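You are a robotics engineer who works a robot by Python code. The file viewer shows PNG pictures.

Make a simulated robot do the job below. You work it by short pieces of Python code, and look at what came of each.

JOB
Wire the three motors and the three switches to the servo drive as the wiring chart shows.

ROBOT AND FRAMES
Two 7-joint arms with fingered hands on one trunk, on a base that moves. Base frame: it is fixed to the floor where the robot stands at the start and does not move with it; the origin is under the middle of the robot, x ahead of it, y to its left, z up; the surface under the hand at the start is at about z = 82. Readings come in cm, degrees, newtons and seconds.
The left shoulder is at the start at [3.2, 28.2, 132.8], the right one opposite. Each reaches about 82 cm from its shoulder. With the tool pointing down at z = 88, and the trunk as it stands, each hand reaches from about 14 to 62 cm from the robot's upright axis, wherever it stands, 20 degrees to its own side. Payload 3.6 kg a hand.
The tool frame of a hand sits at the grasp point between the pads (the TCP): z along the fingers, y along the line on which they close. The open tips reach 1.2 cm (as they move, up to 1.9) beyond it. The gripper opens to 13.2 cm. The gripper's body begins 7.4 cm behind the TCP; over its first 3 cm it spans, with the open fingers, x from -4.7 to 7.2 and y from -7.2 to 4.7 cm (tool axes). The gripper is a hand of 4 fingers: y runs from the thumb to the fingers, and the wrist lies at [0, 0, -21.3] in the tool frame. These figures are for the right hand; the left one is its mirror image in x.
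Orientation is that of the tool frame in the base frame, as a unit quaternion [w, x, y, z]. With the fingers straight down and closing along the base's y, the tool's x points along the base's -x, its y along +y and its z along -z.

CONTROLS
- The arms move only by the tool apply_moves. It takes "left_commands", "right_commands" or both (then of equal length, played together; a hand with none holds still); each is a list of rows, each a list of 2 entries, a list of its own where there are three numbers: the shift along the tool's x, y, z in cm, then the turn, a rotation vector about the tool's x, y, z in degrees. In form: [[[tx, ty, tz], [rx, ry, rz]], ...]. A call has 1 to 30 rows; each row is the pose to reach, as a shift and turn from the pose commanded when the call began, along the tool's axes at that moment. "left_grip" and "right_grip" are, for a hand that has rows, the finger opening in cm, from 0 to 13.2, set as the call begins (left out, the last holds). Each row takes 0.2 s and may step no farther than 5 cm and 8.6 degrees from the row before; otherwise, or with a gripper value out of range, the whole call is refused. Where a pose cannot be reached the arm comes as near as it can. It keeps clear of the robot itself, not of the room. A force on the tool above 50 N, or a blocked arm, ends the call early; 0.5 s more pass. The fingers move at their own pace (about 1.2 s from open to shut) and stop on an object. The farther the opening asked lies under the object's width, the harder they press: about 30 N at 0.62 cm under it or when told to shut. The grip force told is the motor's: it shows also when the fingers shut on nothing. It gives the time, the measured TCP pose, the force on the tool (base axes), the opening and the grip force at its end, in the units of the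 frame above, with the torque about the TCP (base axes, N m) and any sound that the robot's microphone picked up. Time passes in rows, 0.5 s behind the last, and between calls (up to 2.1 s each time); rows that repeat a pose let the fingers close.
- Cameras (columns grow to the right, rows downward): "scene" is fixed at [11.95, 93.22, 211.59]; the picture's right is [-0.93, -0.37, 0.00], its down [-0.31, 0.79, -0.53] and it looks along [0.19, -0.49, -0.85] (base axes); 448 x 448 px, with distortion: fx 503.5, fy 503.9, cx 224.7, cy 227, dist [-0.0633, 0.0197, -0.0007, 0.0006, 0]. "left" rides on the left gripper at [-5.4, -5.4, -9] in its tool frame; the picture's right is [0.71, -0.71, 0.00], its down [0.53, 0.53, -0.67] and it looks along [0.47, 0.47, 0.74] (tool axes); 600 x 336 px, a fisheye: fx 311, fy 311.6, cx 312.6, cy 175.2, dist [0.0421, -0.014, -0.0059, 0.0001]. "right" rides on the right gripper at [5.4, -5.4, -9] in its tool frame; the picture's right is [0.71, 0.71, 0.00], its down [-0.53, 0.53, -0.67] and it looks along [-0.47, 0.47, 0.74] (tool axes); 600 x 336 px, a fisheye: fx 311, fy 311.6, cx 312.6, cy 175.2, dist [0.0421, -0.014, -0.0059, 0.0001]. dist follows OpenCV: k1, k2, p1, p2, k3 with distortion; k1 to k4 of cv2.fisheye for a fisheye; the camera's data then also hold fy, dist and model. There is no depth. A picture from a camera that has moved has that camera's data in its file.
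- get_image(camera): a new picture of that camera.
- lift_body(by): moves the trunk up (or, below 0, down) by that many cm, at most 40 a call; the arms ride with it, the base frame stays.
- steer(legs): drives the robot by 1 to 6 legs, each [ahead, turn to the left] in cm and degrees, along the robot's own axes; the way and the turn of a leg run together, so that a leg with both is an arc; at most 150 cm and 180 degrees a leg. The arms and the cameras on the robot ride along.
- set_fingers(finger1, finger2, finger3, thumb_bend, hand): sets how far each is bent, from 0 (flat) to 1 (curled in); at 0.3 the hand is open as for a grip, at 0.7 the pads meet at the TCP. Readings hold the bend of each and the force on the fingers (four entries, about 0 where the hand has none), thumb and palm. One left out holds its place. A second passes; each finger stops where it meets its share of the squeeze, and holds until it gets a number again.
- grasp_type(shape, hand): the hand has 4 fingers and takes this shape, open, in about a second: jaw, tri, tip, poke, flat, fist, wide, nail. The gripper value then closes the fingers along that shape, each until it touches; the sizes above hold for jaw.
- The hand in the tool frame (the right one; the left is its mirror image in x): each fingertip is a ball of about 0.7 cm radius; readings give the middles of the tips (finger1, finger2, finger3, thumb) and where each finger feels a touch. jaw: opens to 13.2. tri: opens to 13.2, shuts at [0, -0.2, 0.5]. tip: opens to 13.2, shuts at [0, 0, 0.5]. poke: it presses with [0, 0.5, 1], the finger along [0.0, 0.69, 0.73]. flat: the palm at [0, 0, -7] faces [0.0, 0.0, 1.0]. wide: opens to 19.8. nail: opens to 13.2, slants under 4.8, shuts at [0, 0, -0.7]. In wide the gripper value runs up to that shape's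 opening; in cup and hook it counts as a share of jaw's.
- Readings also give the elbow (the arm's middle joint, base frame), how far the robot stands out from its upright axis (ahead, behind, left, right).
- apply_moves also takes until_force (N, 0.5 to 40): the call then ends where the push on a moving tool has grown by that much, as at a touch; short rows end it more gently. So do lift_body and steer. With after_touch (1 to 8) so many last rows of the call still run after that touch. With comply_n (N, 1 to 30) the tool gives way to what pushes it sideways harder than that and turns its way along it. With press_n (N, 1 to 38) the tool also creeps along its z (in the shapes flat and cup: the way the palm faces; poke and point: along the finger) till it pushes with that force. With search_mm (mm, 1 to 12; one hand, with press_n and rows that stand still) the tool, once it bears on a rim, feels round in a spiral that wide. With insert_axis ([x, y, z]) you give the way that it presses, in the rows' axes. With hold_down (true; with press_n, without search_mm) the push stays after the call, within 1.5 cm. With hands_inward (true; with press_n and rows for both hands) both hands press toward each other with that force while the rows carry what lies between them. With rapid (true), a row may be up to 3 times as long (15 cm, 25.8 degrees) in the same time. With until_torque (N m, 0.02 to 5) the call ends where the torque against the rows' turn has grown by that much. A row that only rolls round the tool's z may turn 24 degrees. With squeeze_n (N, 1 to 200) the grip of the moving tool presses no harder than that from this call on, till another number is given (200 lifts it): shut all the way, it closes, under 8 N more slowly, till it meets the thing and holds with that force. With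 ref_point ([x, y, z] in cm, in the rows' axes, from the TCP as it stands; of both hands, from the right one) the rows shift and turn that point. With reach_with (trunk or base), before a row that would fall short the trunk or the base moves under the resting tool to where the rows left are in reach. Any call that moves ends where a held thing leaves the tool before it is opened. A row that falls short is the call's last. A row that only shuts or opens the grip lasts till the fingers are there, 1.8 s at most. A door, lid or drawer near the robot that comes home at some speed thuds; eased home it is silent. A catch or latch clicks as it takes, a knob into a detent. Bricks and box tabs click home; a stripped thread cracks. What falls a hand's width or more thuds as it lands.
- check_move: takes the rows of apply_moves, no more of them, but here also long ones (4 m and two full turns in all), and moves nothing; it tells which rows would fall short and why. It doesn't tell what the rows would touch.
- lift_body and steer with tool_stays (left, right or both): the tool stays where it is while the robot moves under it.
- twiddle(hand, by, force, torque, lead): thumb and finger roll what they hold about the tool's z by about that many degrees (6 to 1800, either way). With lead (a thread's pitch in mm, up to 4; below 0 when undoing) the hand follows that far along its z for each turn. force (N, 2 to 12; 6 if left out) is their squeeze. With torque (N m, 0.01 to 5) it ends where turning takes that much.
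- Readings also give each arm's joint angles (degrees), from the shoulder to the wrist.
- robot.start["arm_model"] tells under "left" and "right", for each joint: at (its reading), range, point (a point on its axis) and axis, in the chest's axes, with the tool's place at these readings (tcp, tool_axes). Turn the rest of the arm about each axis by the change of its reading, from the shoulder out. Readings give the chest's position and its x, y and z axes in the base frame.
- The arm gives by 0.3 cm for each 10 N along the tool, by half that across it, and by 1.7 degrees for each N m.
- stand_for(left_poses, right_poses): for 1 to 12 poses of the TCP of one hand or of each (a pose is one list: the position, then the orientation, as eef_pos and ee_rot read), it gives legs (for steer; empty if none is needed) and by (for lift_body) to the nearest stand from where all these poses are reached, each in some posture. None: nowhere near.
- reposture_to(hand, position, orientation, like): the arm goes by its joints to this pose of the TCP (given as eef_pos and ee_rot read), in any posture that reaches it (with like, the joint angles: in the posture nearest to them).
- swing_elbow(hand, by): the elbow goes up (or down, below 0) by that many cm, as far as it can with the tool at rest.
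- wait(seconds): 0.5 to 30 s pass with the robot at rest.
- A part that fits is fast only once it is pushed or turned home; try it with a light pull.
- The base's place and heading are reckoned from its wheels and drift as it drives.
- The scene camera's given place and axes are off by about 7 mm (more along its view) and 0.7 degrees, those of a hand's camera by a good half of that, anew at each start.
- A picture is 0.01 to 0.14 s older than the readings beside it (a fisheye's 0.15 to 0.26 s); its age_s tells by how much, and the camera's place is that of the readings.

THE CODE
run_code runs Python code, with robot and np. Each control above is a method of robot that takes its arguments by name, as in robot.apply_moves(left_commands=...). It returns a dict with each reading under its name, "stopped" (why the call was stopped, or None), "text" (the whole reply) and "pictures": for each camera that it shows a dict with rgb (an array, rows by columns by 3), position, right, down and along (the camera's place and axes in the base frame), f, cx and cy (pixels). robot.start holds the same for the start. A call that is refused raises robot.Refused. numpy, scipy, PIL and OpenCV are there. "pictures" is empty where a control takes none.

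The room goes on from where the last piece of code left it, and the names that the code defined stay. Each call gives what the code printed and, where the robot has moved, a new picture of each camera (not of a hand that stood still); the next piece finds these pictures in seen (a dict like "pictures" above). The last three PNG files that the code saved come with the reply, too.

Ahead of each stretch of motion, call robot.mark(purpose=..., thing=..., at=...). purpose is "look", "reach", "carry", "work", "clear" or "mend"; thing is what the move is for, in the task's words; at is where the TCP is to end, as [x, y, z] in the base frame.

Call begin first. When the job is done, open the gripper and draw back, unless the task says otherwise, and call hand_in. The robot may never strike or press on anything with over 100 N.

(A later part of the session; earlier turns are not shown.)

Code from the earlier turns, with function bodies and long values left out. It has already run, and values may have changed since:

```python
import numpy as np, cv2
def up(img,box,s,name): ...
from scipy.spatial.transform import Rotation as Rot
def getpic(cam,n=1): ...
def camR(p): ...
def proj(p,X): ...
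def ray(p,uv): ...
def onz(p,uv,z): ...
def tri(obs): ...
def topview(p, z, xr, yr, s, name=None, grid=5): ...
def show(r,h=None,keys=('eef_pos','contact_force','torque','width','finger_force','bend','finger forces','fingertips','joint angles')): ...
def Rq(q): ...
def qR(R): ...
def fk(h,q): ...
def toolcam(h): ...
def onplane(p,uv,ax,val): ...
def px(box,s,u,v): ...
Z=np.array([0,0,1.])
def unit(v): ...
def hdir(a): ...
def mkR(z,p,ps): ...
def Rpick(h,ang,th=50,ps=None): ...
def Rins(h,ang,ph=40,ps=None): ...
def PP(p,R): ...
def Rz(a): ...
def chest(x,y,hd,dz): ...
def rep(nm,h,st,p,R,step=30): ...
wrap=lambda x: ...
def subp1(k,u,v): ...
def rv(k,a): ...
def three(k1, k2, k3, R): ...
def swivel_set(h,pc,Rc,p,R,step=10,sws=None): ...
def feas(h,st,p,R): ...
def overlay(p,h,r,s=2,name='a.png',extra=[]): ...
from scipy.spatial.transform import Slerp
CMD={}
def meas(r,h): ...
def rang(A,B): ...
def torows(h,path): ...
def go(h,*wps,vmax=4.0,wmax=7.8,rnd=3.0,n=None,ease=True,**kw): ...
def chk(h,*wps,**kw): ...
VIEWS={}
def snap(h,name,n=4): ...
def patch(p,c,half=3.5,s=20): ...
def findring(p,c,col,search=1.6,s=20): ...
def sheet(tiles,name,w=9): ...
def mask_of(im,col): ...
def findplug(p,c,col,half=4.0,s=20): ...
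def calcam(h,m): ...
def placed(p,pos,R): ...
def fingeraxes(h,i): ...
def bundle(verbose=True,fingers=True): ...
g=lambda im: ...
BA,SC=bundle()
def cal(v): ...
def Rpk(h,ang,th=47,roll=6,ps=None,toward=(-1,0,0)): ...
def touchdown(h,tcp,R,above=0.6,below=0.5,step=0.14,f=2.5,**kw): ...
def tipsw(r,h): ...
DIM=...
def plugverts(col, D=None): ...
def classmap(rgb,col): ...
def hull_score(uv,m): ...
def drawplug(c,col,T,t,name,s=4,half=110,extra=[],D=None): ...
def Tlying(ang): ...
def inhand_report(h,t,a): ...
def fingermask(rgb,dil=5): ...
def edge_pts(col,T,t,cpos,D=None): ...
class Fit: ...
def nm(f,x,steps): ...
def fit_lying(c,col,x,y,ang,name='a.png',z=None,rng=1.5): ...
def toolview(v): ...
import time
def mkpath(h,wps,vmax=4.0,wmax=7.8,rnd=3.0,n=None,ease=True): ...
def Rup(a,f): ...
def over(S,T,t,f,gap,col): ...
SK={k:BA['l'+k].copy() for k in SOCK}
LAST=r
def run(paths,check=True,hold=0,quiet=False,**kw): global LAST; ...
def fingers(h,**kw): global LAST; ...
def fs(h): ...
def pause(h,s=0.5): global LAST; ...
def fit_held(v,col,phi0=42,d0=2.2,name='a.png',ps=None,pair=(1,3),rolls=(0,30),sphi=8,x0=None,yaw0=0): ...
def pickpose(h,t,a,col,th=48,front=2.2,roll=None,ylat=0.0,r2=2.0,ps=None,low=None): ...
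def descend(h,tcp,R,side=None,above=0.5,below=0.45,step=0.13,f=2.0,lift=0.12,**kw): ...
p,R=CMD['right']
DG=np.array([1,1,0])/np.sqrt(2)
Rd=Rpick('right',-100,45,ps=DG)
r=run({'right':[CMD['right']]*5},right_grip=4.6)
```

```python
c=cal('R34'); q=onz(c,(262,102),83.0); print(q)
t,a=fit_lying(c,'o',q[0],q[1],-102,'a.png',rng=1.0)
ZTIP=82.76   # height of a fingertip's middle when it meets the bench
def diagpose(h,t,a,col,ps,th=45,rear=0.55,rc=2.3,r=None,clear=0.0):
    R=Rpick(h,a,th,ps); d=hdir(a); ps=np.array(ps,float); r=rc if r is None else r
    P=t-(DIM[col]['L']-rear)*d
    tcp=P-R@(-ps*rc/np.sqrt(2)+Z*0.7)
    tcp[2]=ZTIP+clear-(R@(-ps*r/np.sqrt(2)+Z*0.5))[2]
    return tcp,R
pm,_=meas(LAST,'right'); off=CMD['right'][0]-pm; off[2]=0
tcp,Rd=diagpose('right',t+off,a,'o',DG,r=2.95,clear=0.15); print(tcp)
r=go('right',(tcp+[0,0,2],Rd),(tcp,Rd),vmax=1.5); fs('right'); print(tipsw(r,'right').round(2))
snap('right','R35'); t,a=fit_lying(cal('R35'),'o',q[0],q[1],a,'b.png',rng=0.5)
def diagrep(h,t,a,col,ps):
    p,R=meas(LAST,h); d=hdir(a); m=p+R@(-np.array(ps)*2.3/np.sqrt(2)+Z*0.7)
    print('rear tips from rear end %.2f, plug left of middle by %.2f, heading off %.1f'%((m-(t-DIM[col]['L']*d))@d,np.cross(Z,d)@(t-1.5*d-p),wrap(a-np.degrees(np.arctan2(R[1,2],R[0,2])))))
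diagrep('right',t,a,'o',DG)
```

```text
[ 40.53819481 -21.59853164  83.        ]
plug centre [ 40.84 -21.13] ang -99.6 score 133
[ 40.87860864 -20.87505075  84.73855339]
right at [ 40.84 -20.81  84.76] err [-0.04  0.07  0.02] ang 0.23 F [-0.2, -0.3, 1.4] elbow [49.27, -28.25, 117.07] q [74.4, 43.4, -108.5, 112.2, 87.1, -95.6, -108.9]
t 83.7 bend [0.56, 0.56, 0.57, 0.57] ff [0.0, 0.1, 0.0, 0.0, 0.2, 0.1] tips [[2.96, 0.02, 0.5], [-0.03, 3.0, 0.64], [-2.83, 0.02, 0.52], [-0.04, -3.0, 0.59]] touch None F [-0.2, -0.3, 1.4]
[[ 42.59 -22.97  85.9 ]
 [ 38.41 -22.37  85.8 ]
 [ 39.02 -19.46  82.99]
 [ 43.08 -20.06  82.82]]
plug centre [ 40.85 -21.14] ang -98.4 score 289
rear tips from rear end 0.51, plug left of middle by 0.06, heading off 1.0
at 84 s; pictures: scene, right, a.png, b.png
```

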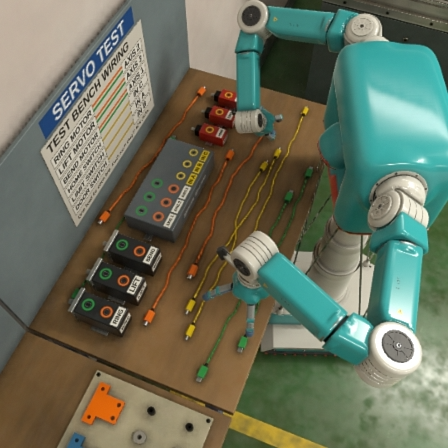

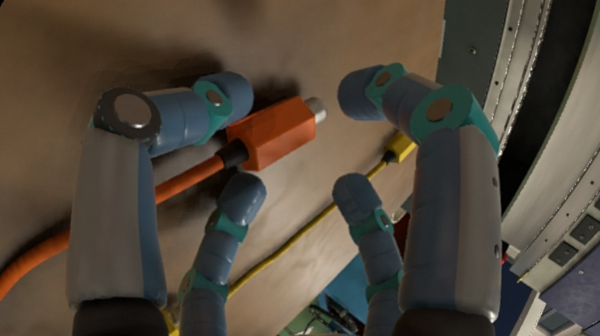

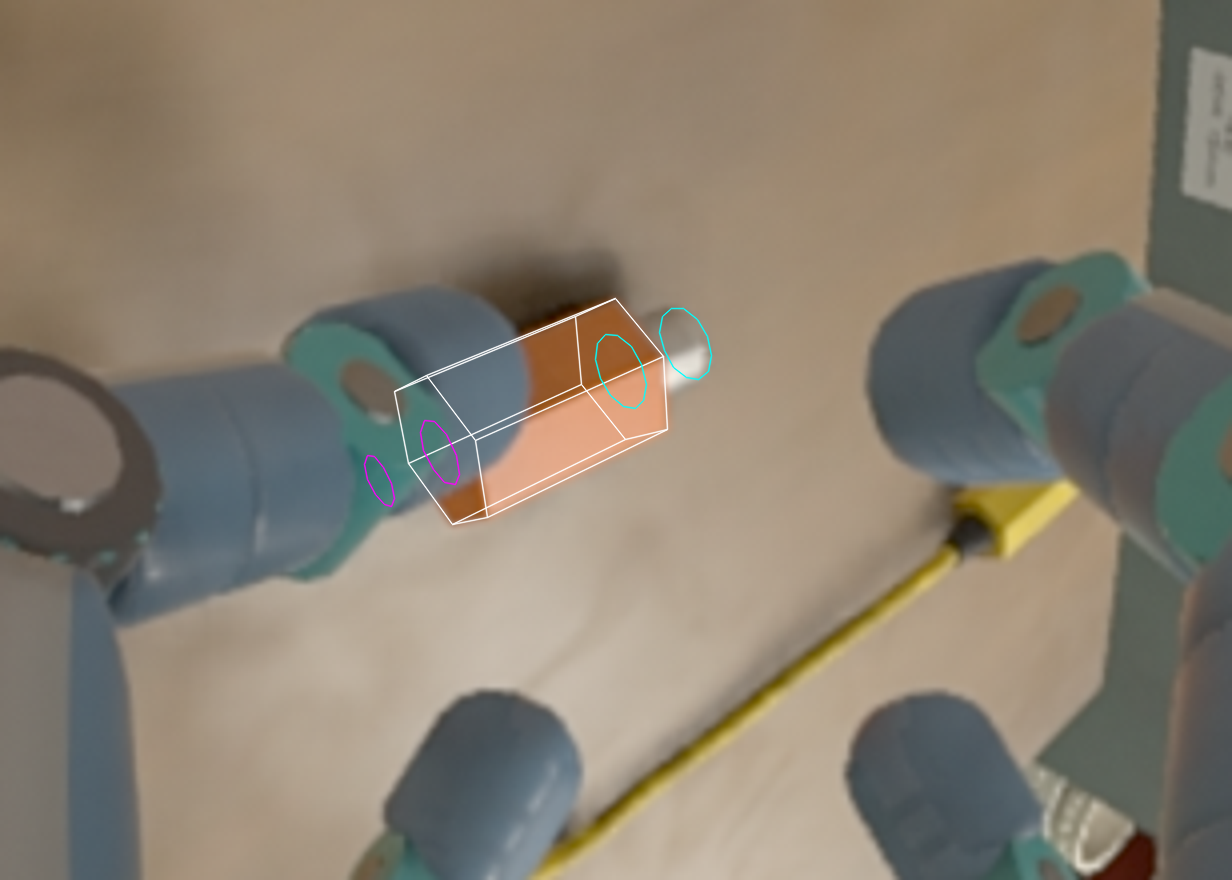

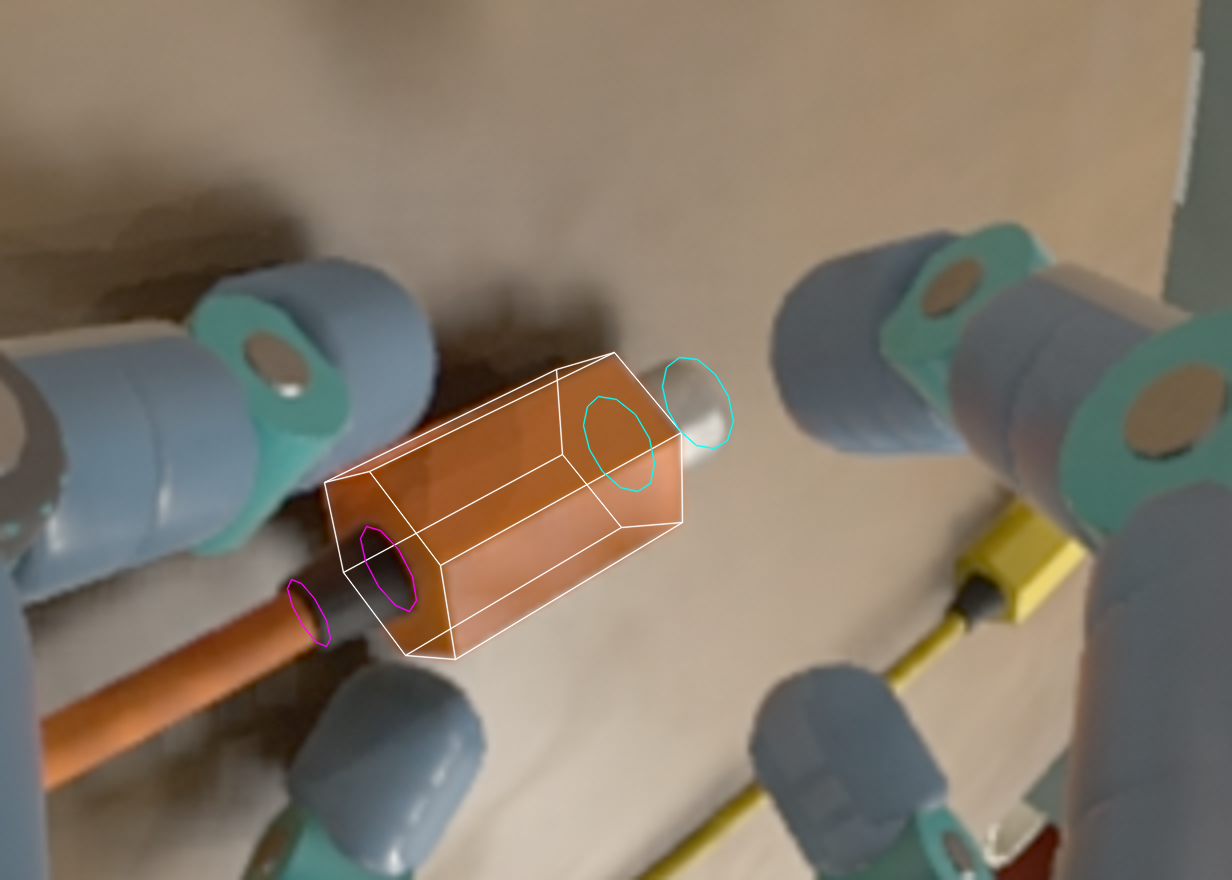

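```python
p,R=CMD['right']
r=run({'right':[(p+[0,0,-0.2],R),(p+[0,0,-0.38],R)]},right_grip=3.4,squeeze_n=20); fs('right'); print(tipsw(r,'right').round(2))
snap('right','R36',2)
r=run({'right':[CMD['right']]*3},right_grip=0.5); fs('right'); print(r['right_width'],r['right_finger_force'])
snap('right','R37'); up(np.hstack([g(VIEWS[v]['rgbf'])[30:270,170:450] for v in ('R36','R37')]),(0,0,560,240),2.8,'a.png')
```

```text
right at [ 40.84 -20.91  84.43] err [-0.03 -0.05  0.07] ang 0.16 F [-0.1, 0.4, 0.8] elbow [49.54, -28.23, 117.11] q [74.0, 43.2, -108.7, 111.7, 86.7, -95.3, -109.1]
t 84.5 bend [0.6, 0.6, 0.59, 0.6] ff [0.0, 0.1, 0.9, 0.0, 1.8, 0.0] tips [[2.41, 0.06, 0.55], [0.01, 2.29, 0.55], [-2.44, 0.01, 0.49], [0.0, -2.34, 0.44]] touch [None, None, [-2.09, -0.26, 0.42], [-0.45, -2.21, 0.96]] F [-0.1, 0.4, 0.8]
[[ 42.22 -22.78  85.28]
 [ 39.   -22.17  85.19]
 [ 39.27 -19.77  82.87]
 [ 42.61 -20.33  82.95]]
right at [ 40.84 -20.96  84.4 ] err [-0.02 -0.09  0.02] ang 0.18 F [-0.4, -0.7, 3.0] elbow [49.54, -28.23, 117.11] q [74.0, 43.3, -108.7, 111.7, 86.8, -95.4, -109.1]
t 85.6 bend [0.71, 0.71, 0.63, 0.61] ff [6.6, 5.6, 10.8, 0.1, 11.2, 0.0] tips [[0.86, 0.05, 0.09], [-0.08, 0.9, 0.1], [-2.01, 0.02, 0.31], [0.02, -1.93, 0.39]] touch [[0.7, -0.13, 0.82], [-0.03, 0.62, 0.78], [-1.56, -0.19, 0.38], [-0.11, -1.65, 0.31]] F [-0.4, -0.7, 3.0]
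2.73 14.3
at 86 s; pictures: scene, right, a.png
```

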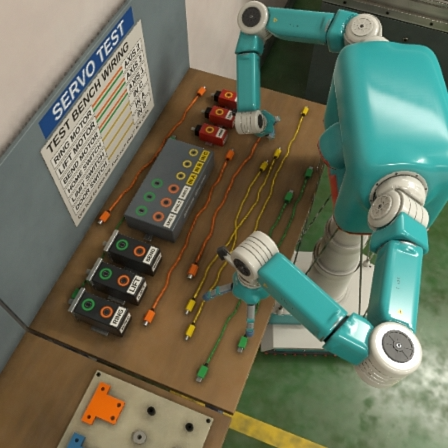

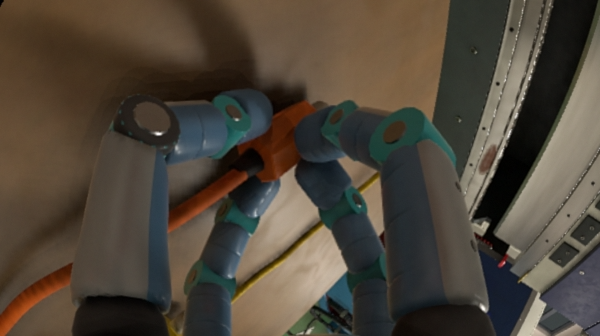

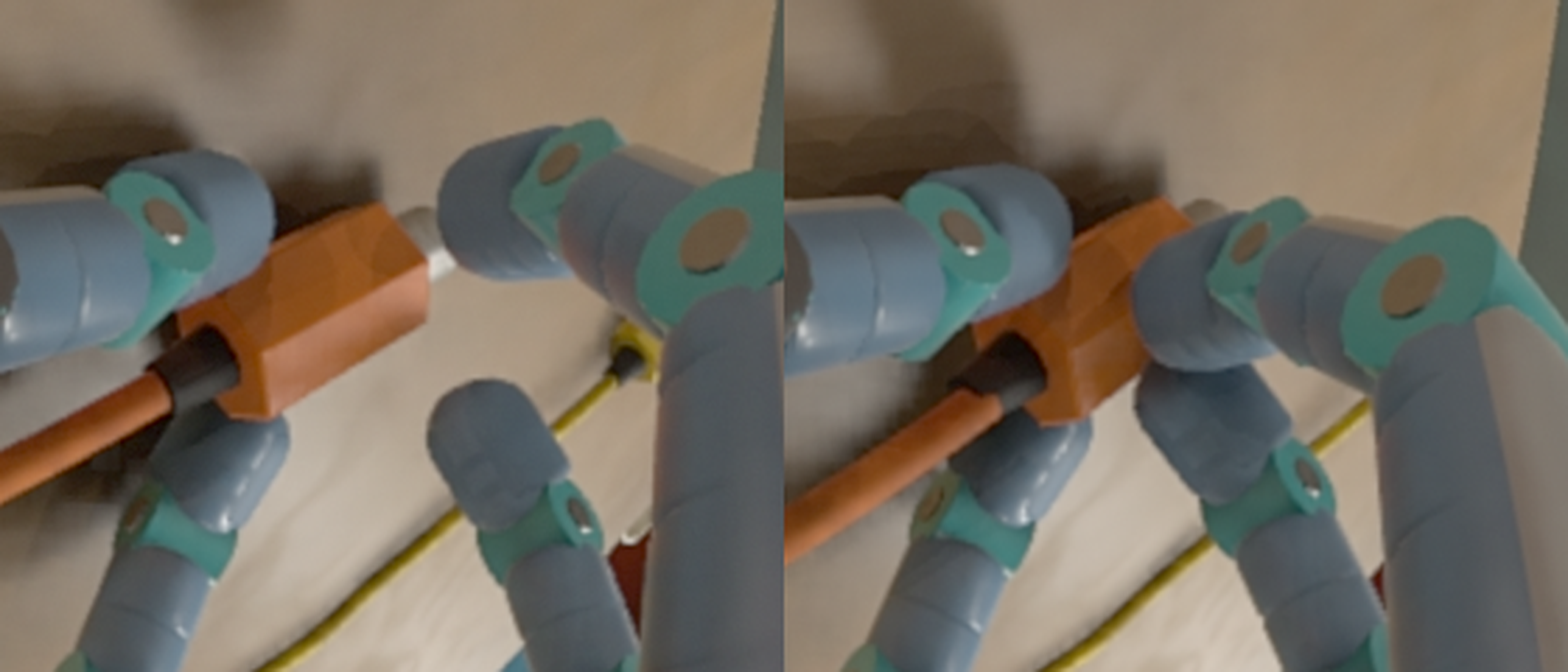

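```python
robot.mark(purpose='carry',thing='orange plug to AXIS 1',at=[57.5,27.5,91.6])
p,R=CMD['right']
r=go('right',(p+[0,0,4],R),vmax=1.3); fs('right')
snap('right','R38'); up(g(VIEWS['R38']['rgbf']),(170,40,430,250),5.5,'a.png')
```

```text
right at [ 40.94 -20.9   88.53] err [ 0.08 -0.03  0.15] ang 0.14 F [-0.1, 0.3, 0.4] elbow [49.74, -29.12, 119.62] q [77.8, 46.5, -106.4, 117.0, 90.6, -98.1, -108.1]
t 87.4 bend [0.72, 0.72, 0.63, 0.61] ff [10.9, 10.5, 18.2, 0.1, 19.4, 0.0] tips [[0.63, 0.01, 0.16], [-0.04, 0.64, 0.11], [-1.81, 0.1, 0.41], [0.01, -1.86, 0.4]] touch [[0.53, -0.24, 0.57], [-0.05, 0.45, 0.59], [-1.59, -0.08, 0.3], [-0.08, -1.58, 0.33]] F [-0.1, 0.3, 0.4]
at 87 s; pictures: scene, right, a.png
```

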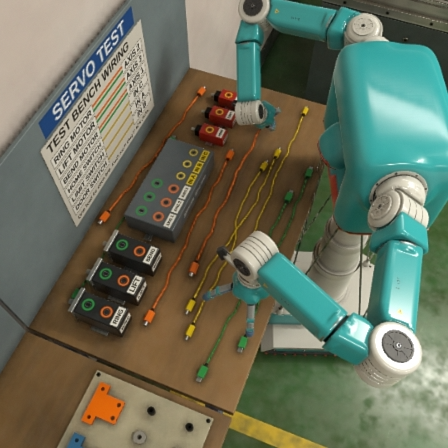

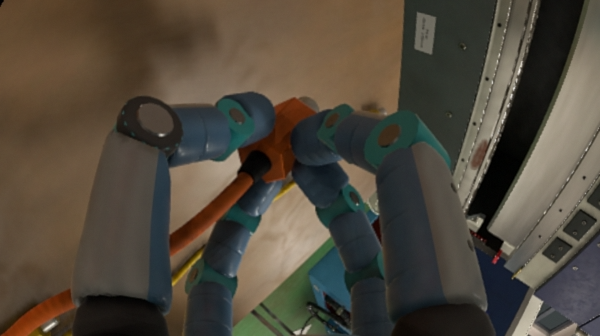

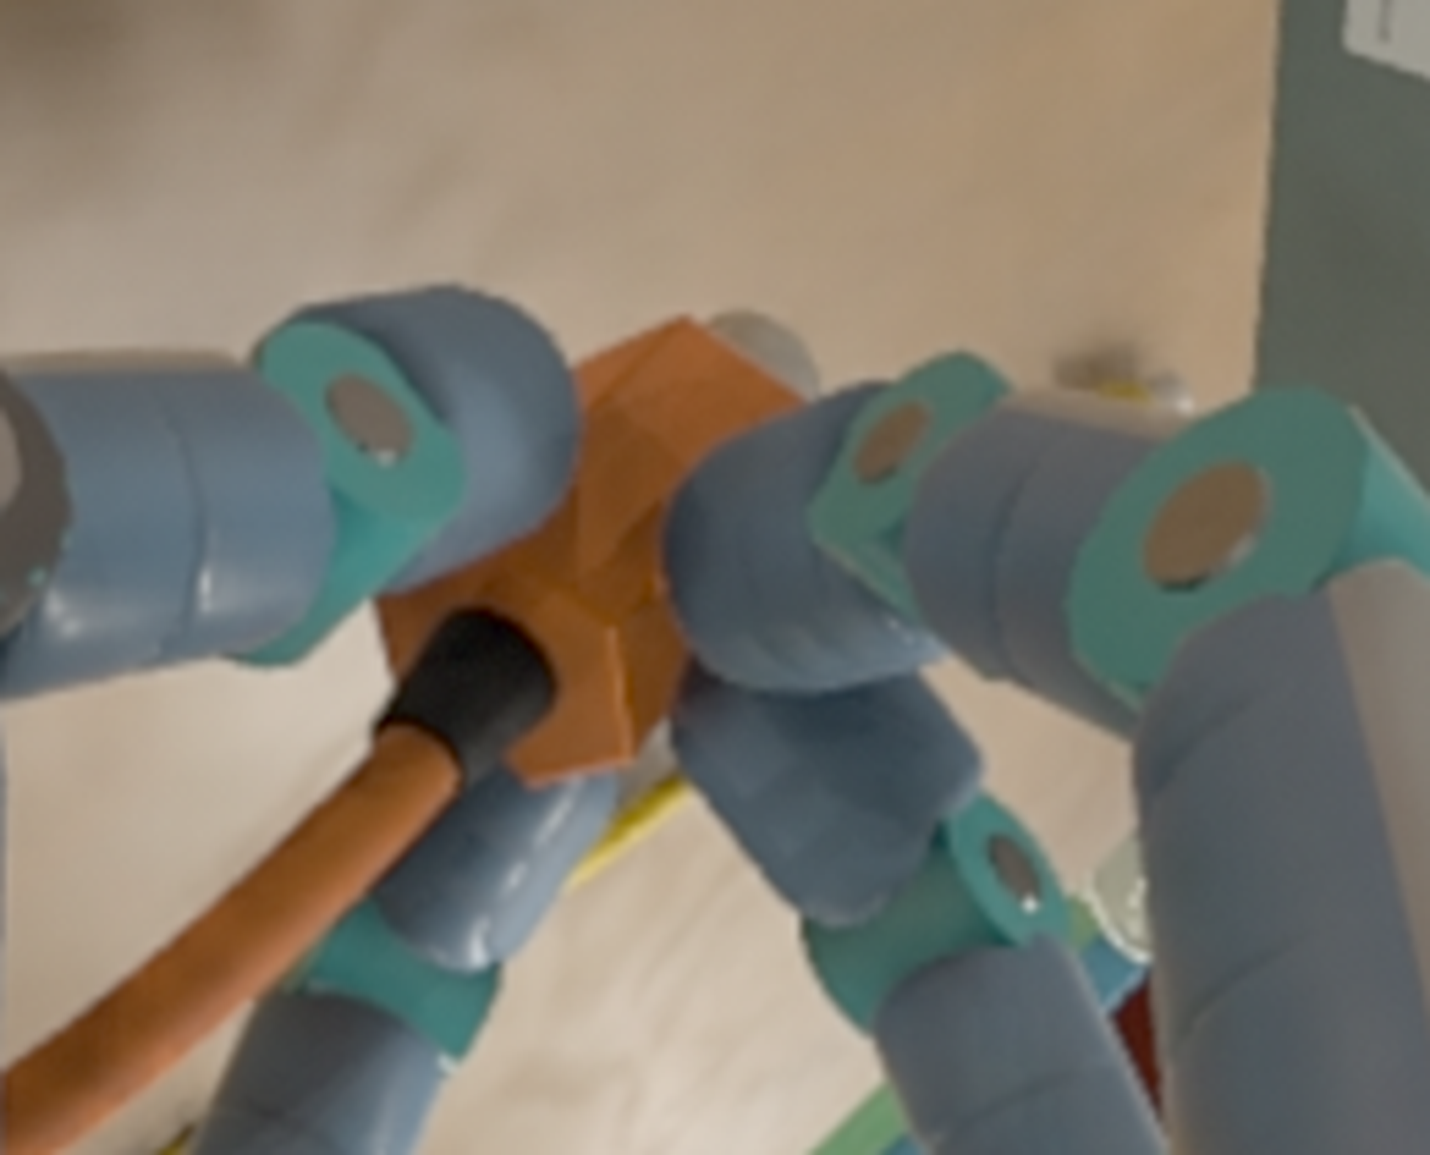

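```python
def darkmap(rgb):
    f=rgb.astype(float); v=f.max(2); s=v-f.min(2)
    return np.clip((42-v)/12,-1,1)*np.where((v<42)&(s>18),0,1)
def metalmap(rgb):
    f=rgb.astype(float)+1; v=f.max(2); s=(v-f.min(2))/v
    return np.clip((0.3-s)/0.1,-1,1)*(~fingermask(rgb,3))
def heldpose(x,ps):
    ps=np.array(ps,float); lat=np.cross(Z,ps); ph,yw,ro=x[3]*10,x[4]*10,x[5]*20
    a0=np.sin(np.radians(ph))*ps+np.cos(np.radians(ph))*Z; n=np.cross(a0,lat); a=rv(n,yw)@a0; l=rv(n,yw)@lat
    return np.array([l,n,a]).T@Rz(ro), np.array([0,0,.5])+lat*x[0]+n*x[1]+a*x[2]
def fit4(v,col,ps,x0=None,name='a.png',other=None,starts=None,pts=None,sig=(.12,.4,.5,12,5),mu=(0,.3,1.9,25,0),draw=True):
    V=VIEWS[v]; c=toolview(v); F=Fit(c,col); dm=darkmap(c['rgb'])*(~fingermask(c['rgb'],1)); VV=plugverts(col); Fs=[(F,dm,np.eye(3),np.zeros(3))]
    if other is not None:
        c2=cal(other); Fs.append((Fit(c2,col),darkmap(c2['rgb'])*(~fingermask(c2['rgb'],1)),V['pose'][1],V['pose'][0]))
    sc=np.array([1,1,1,10,10])
    pri=lambda x:1.5*np.sum(((x[:5]*sc-mu)/sig)**2)
    def tot(x,sg):
        T,t=heldpose(x,ps); s=pri(x)
        if sg is None: s-=hull_score(proj(c,VV[0]@T.T+t),F.m)/20
        else: s-=F.score(T,t,sg)
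        s-=hull_score(proj(c,VV[2]@T.T+t),dm)/14
        return s
    cands=[]
    for x in (starts or [x0 if x0 is not None else [0,.3,1.9,2.5,0,0]]):
        xs,_=nm(lambda x:tot(x,None),x,[.08,.2,.2,.8,.5,.3])
        for ro in ((0,20,40) if col!='g' else (0,-25,25)):
            x=xs.copy(); x[5]+=ro/20; cands.append(nm(lambda x:tot(x,2.0),x,[.06,.12,.15,.3,.3,.3]))
    x,fv=nm(lambda x:tot(x,0.8),min(cands,key=lambda c:c[1])[0],[.04,.08,.1,.2,.2,.2])
    T,t=heldpose(x,ps)
    if draw: drawplug(c,col,T,t,name,s=6,half=75)
    print('held: lat %.2f norm %.2f front %.2f phi %.1f yaw %.1f roll %.0f score %.0f'%(x[0],x[1],x[2],x[3]*10,x[4]*10,x[5]*20,-fv),'t',t.round(2),'a',T[:,2].round(3))
    return T,t,x
t0=time.time(); Th,th_,xh=fit4('R38','o',DG); print(time.time()-t0)
```

```text
held: lat 0.10 norm 1.01 front 1.99 phi 22.5 yaw 0.5 roll -2 score 148 t [-0.21 -0.04  2.73] a [0.264 0.277 0.924]
6.765654802322388
at 87 s; pictures: a.png
```

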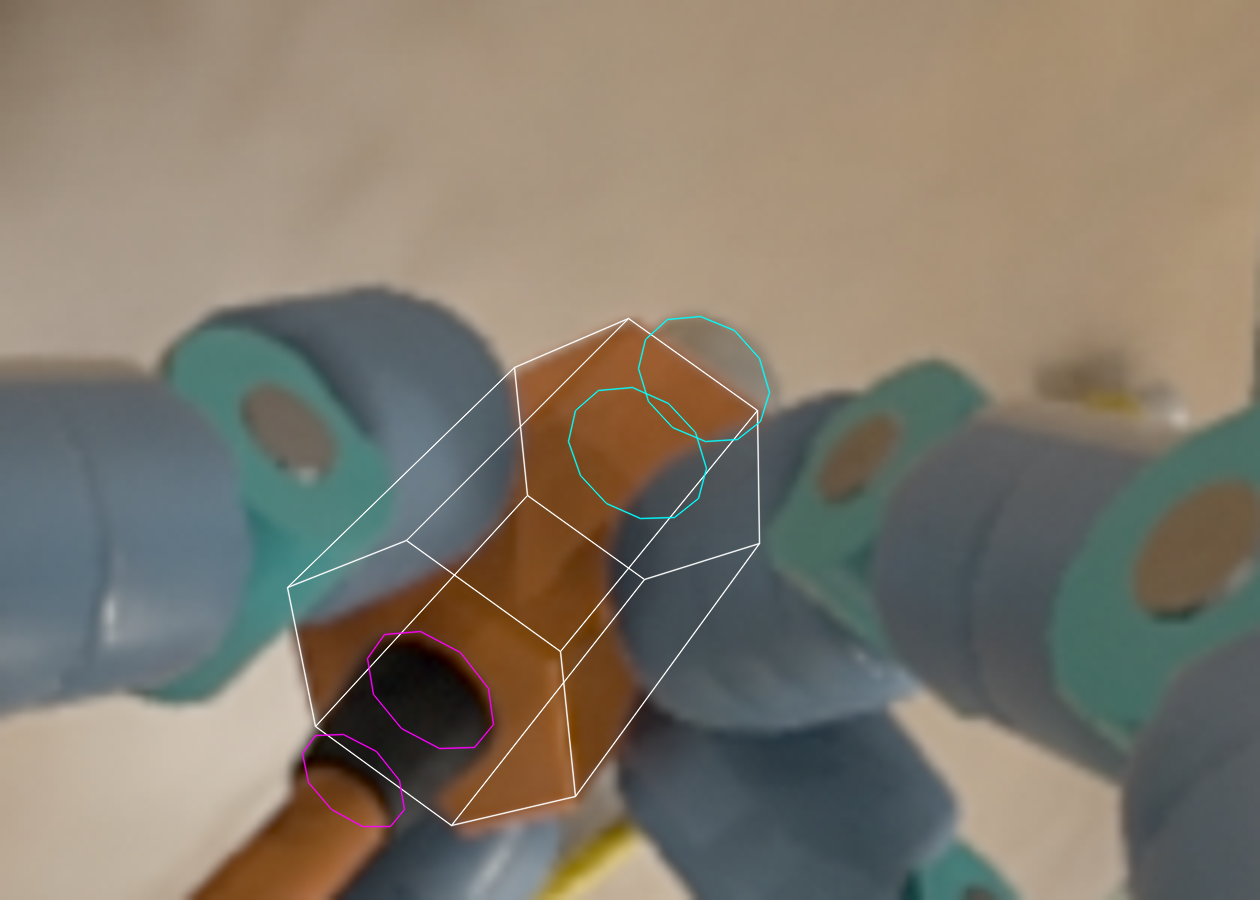

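```python
p,R=CMD['right']
for k in ('o1','o2','o3'):
    for f in (30,50):
        pI,RI=over(SK[k],Th,th_,f,2.0,'o')
        pc=np.array(LAST['chest position']); Rc=np.array(LAST['chest axes']).T
        d,res=swivel_set('right',pc,Rc,pI,RI,30); print(k,f,pI.round(1),'d %.1f'%d,[(sw,qq.round(0).tolist()) for sw,qq,e,ok in res if ok and sw in (0,30)])
pI,RI=over(SK['o1'],Th,th_,50,2.0,'o'); Rm=Slerp([0,1],Rot.from_matrix([R,RI])); print(rang(R,RI))
chk('right',([45,-8,97],Rm(0.3).as_matrix()),(pI+[-4,-8,4],Rm(0.9).as_matrix()),(pI,RI))
```

```text
o1 30 [56.9 27.3 94.4] d 59.7 [(0, [91.0, -7.0, -75.0, 28.0, 72.0, -67.0, -91.0]), (30, [98.0, -7.0, -101.0, 28.0, 101.0, -60.0, -91.0])]
o1 50 [57.2 27.  94.4] d 58.9 [(0, [89.0, -0.0, -76.0, 36.0, 78.0, -63.0, -111.0]), (30, [98.0, 0.0, -102.0, 36.0, 106.0, -53.0, -111.0])]
o2 30 [56.9 22.1 94.4] d 55.4 [(0, [86.0, 10.0, -76.0, 58.0, 67.0, -71.0, -78.0]), (30, [100.0, 10.0, -101.0, 58.0, 92.0, -57.0, -75.0])]
o2 50 [57.2 21.8 94.4] d 54.8 [(0, [85.0, 14.0, -76.0, 61.0, 73.0, -65.0, -101.0]), (30, [99.0, 14.0, -102.0, 61.0, 98.0, -50.0, -99.0])]
o3 30 [56.9 16.9 94.4] d 51.3 [(0, [83.0, 21.0, -77.0, 75.0, 64.0, -73.0, -73.0]), (30, [100.0, 21.0, -102.0, 75.0, 86.0, -55.0, -68.0])]
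o3 50 [57.2 16.6 94.4] d 50.8 [(0, [81.0, 25.0, -76.0, 76.0, 70.0, -66.0, -96.0]), (30, [99.0, 25.0, -103.0, 76.0, 91.0, -48.0, -92.0])]
72.77716432303042
17 every row is in reach
right fingertips at the last pose, as now bent (base frame): [[57.4, 26.5, 94.0], [56.6, 27.1, 94.0], [57.1, 29.1, 94.4], [59.2, 27.4, 94.5]]
at 87 s; pictures: scene
```

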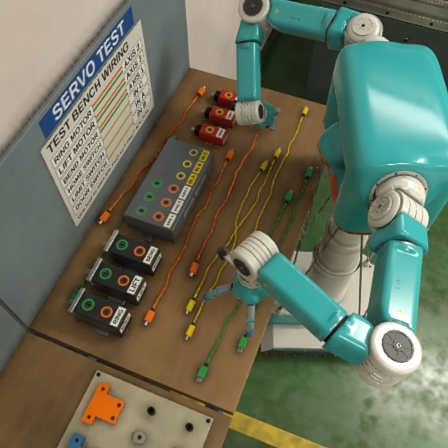

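```python
def scene(name='c.png',n=4,z=82.9,xr=(15,80),yr=(-42,78),s=12):
    S=getpic('scene',n); q=dict(SC); q['rgb']=S['rgb']; q['rgbf']=S['rgbf']; topview(q,z,xr,yr,s,name); return q
r=go('right',([45,-10,96],Rm(0.35).as_matrix()),([49,5,99],Rm(0.75).as_matrix()),vmax=3.2,wmax=6); fs('right')
snap('right','R39'); Th,th_,xh=fit4('R39','o',DG,x0=xh,mu=(0,.8,2.0,22,0)); q=scene()
```

```text
right at [48.99  5.02 98.99] err [-0.01  0.02 -0.01] ang 0.20 F [0.2, -1.0, -0.3] elbow [50.36, -24.47, 125.75] q [88.9, 41.6, -83.2, 107.6, 85.4, -77.9, -88.8]
t 90.3 bend [0.72, 0.72, 0.63, 0.61] ff [10.9, 10.7, 19.3, 0.1, 20.5, 0.1] tips [[0.63, 0.01, 0.16], [-0.04, 0.64, 0.11], [-1.81, 0.1, 0.41], [0.01, -1.86, 0.4]] touch [[0.33, -0.26, 0.62], [-0.13, 0.46, 0.48], [-1.57, -0.15, 0.26], [-0.16, -1.47, 0.3]] F [0.2, -1.0, -0.3]
held: lat 0.10 norm 0.96 front 2.03 phi 16.7 yaw -2.0 roll 1 score 157 t [-0.26 -0.22  2.72] a [0.227 0.179 0.957]
at 90 s; pictures: scene, right, left, a.png, c.png
```

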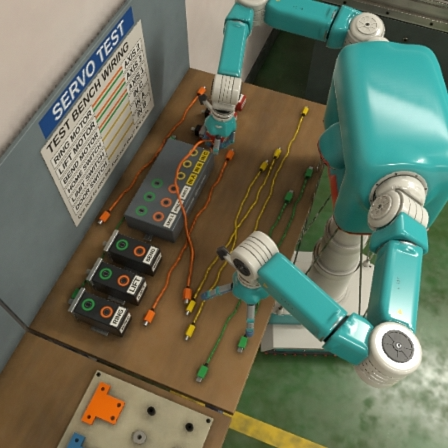

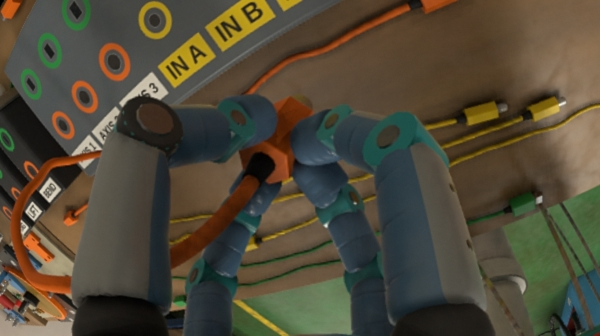

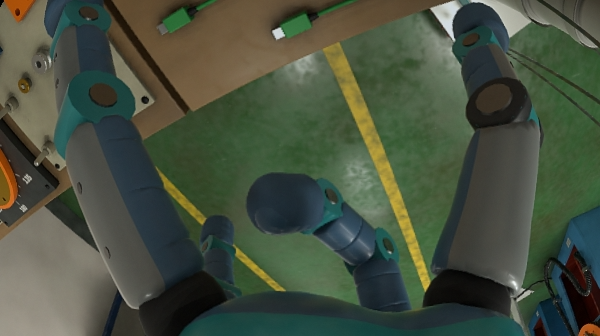

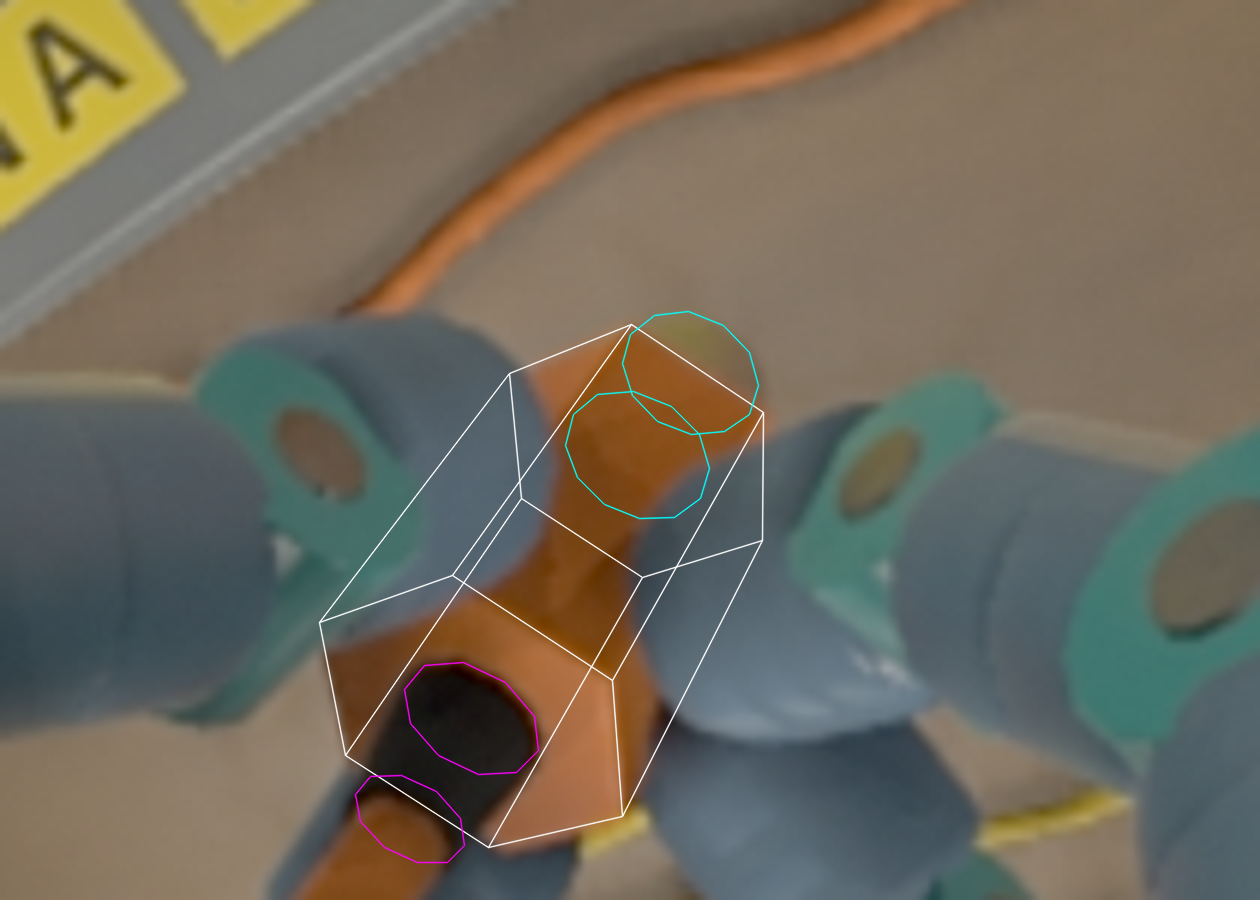

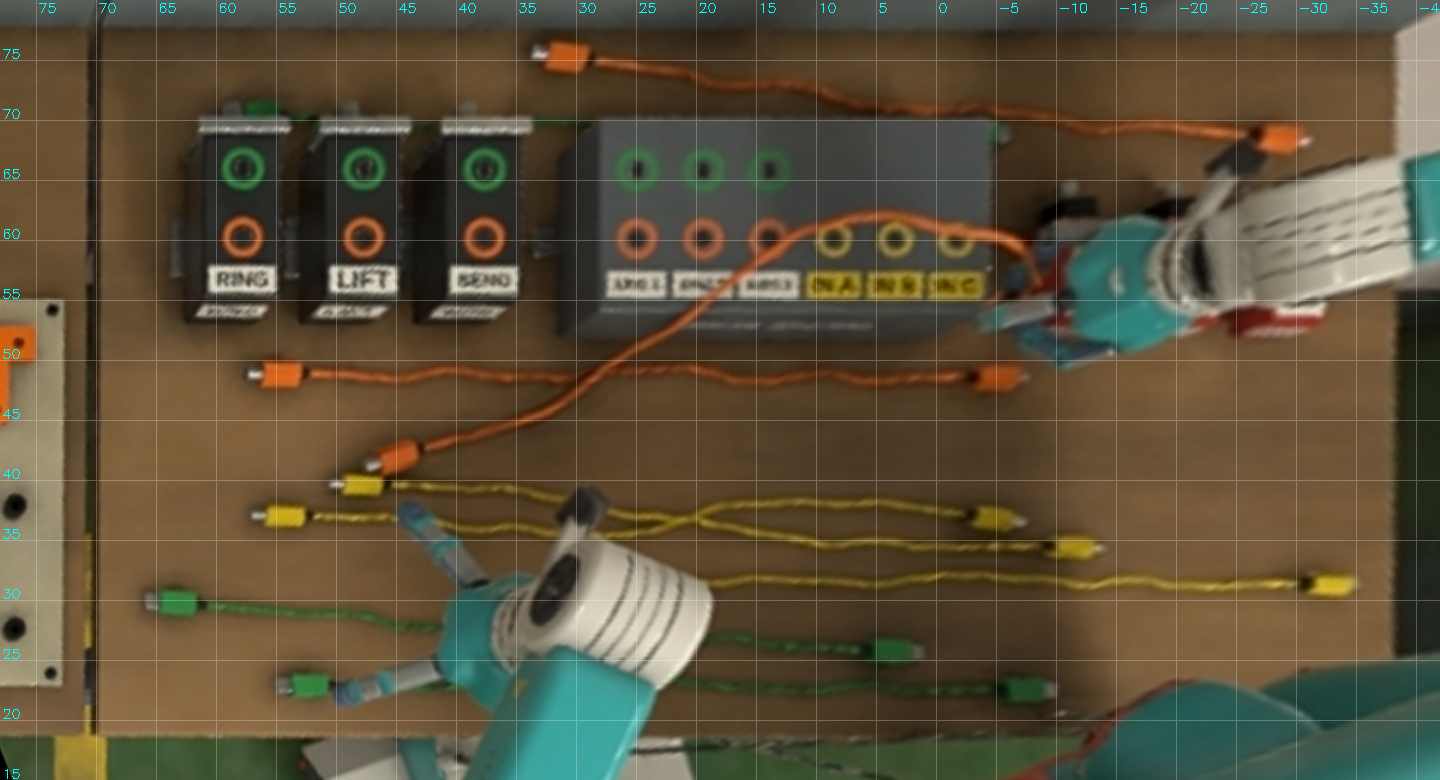

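```python
robot.mark(purpose='carry',thing='orange plug to AXIS 2',at=[57.3,22,91.5])
pI,RI=over(SK['o2'],Th,th_,45,1.8,'o')
r=go('right',(pI+[-2,-4,3.5],RI),(pI,RI),vmax=3.2,wmax=6); fs('right')
snap('right','R40'); Th,th_,xh=fit4('R40','o',DG,x0=xh,mu=(0,.9,2.0,16,0)); q=scene()
up(g(VIEWS['R40']['rgbf']),(0,0,600,336),2.5,'b.png')
```

```text
right at [57.03 22.24 94.24] err [-0.07  0.19 -0.03] ang 0.16 F [-1.1, 0.1, 0.1] elbow [46.03, -10.04, 119.66] q [86.4, 12.3, -81.9, 59.1, 78.3, -66.6, -86.9]
t 92.6 bend [0.72, 0.72, 0.63, 0.61] ff [10.3, 10.4, 19.0, 0.0, 20.3, 0.0] tips [[0.63, 0.01, 0.16], [-0.04, 0.64, 0.11], [-1.81, 0.1, 0.41], [-0.02, -1.8, 0.22]] touch [[0.41, -0.24, 0.61], [-0.1, 0.4, 0.5], [-1.51, -0.14, 0.28], [-0.09, -1.49, 0.21]] F [-1.1, 0.1, 0.1]
held: lat 0.08 norm 0.94 front 2.03 phi 15.1 yaw -1.7 roll 0 score 168 t [-0.29 -0.26  2.7 ] a [0.205 0.162 0.965]
at 93 s; pictures: scene, right, a.png, c.png, b.png
```

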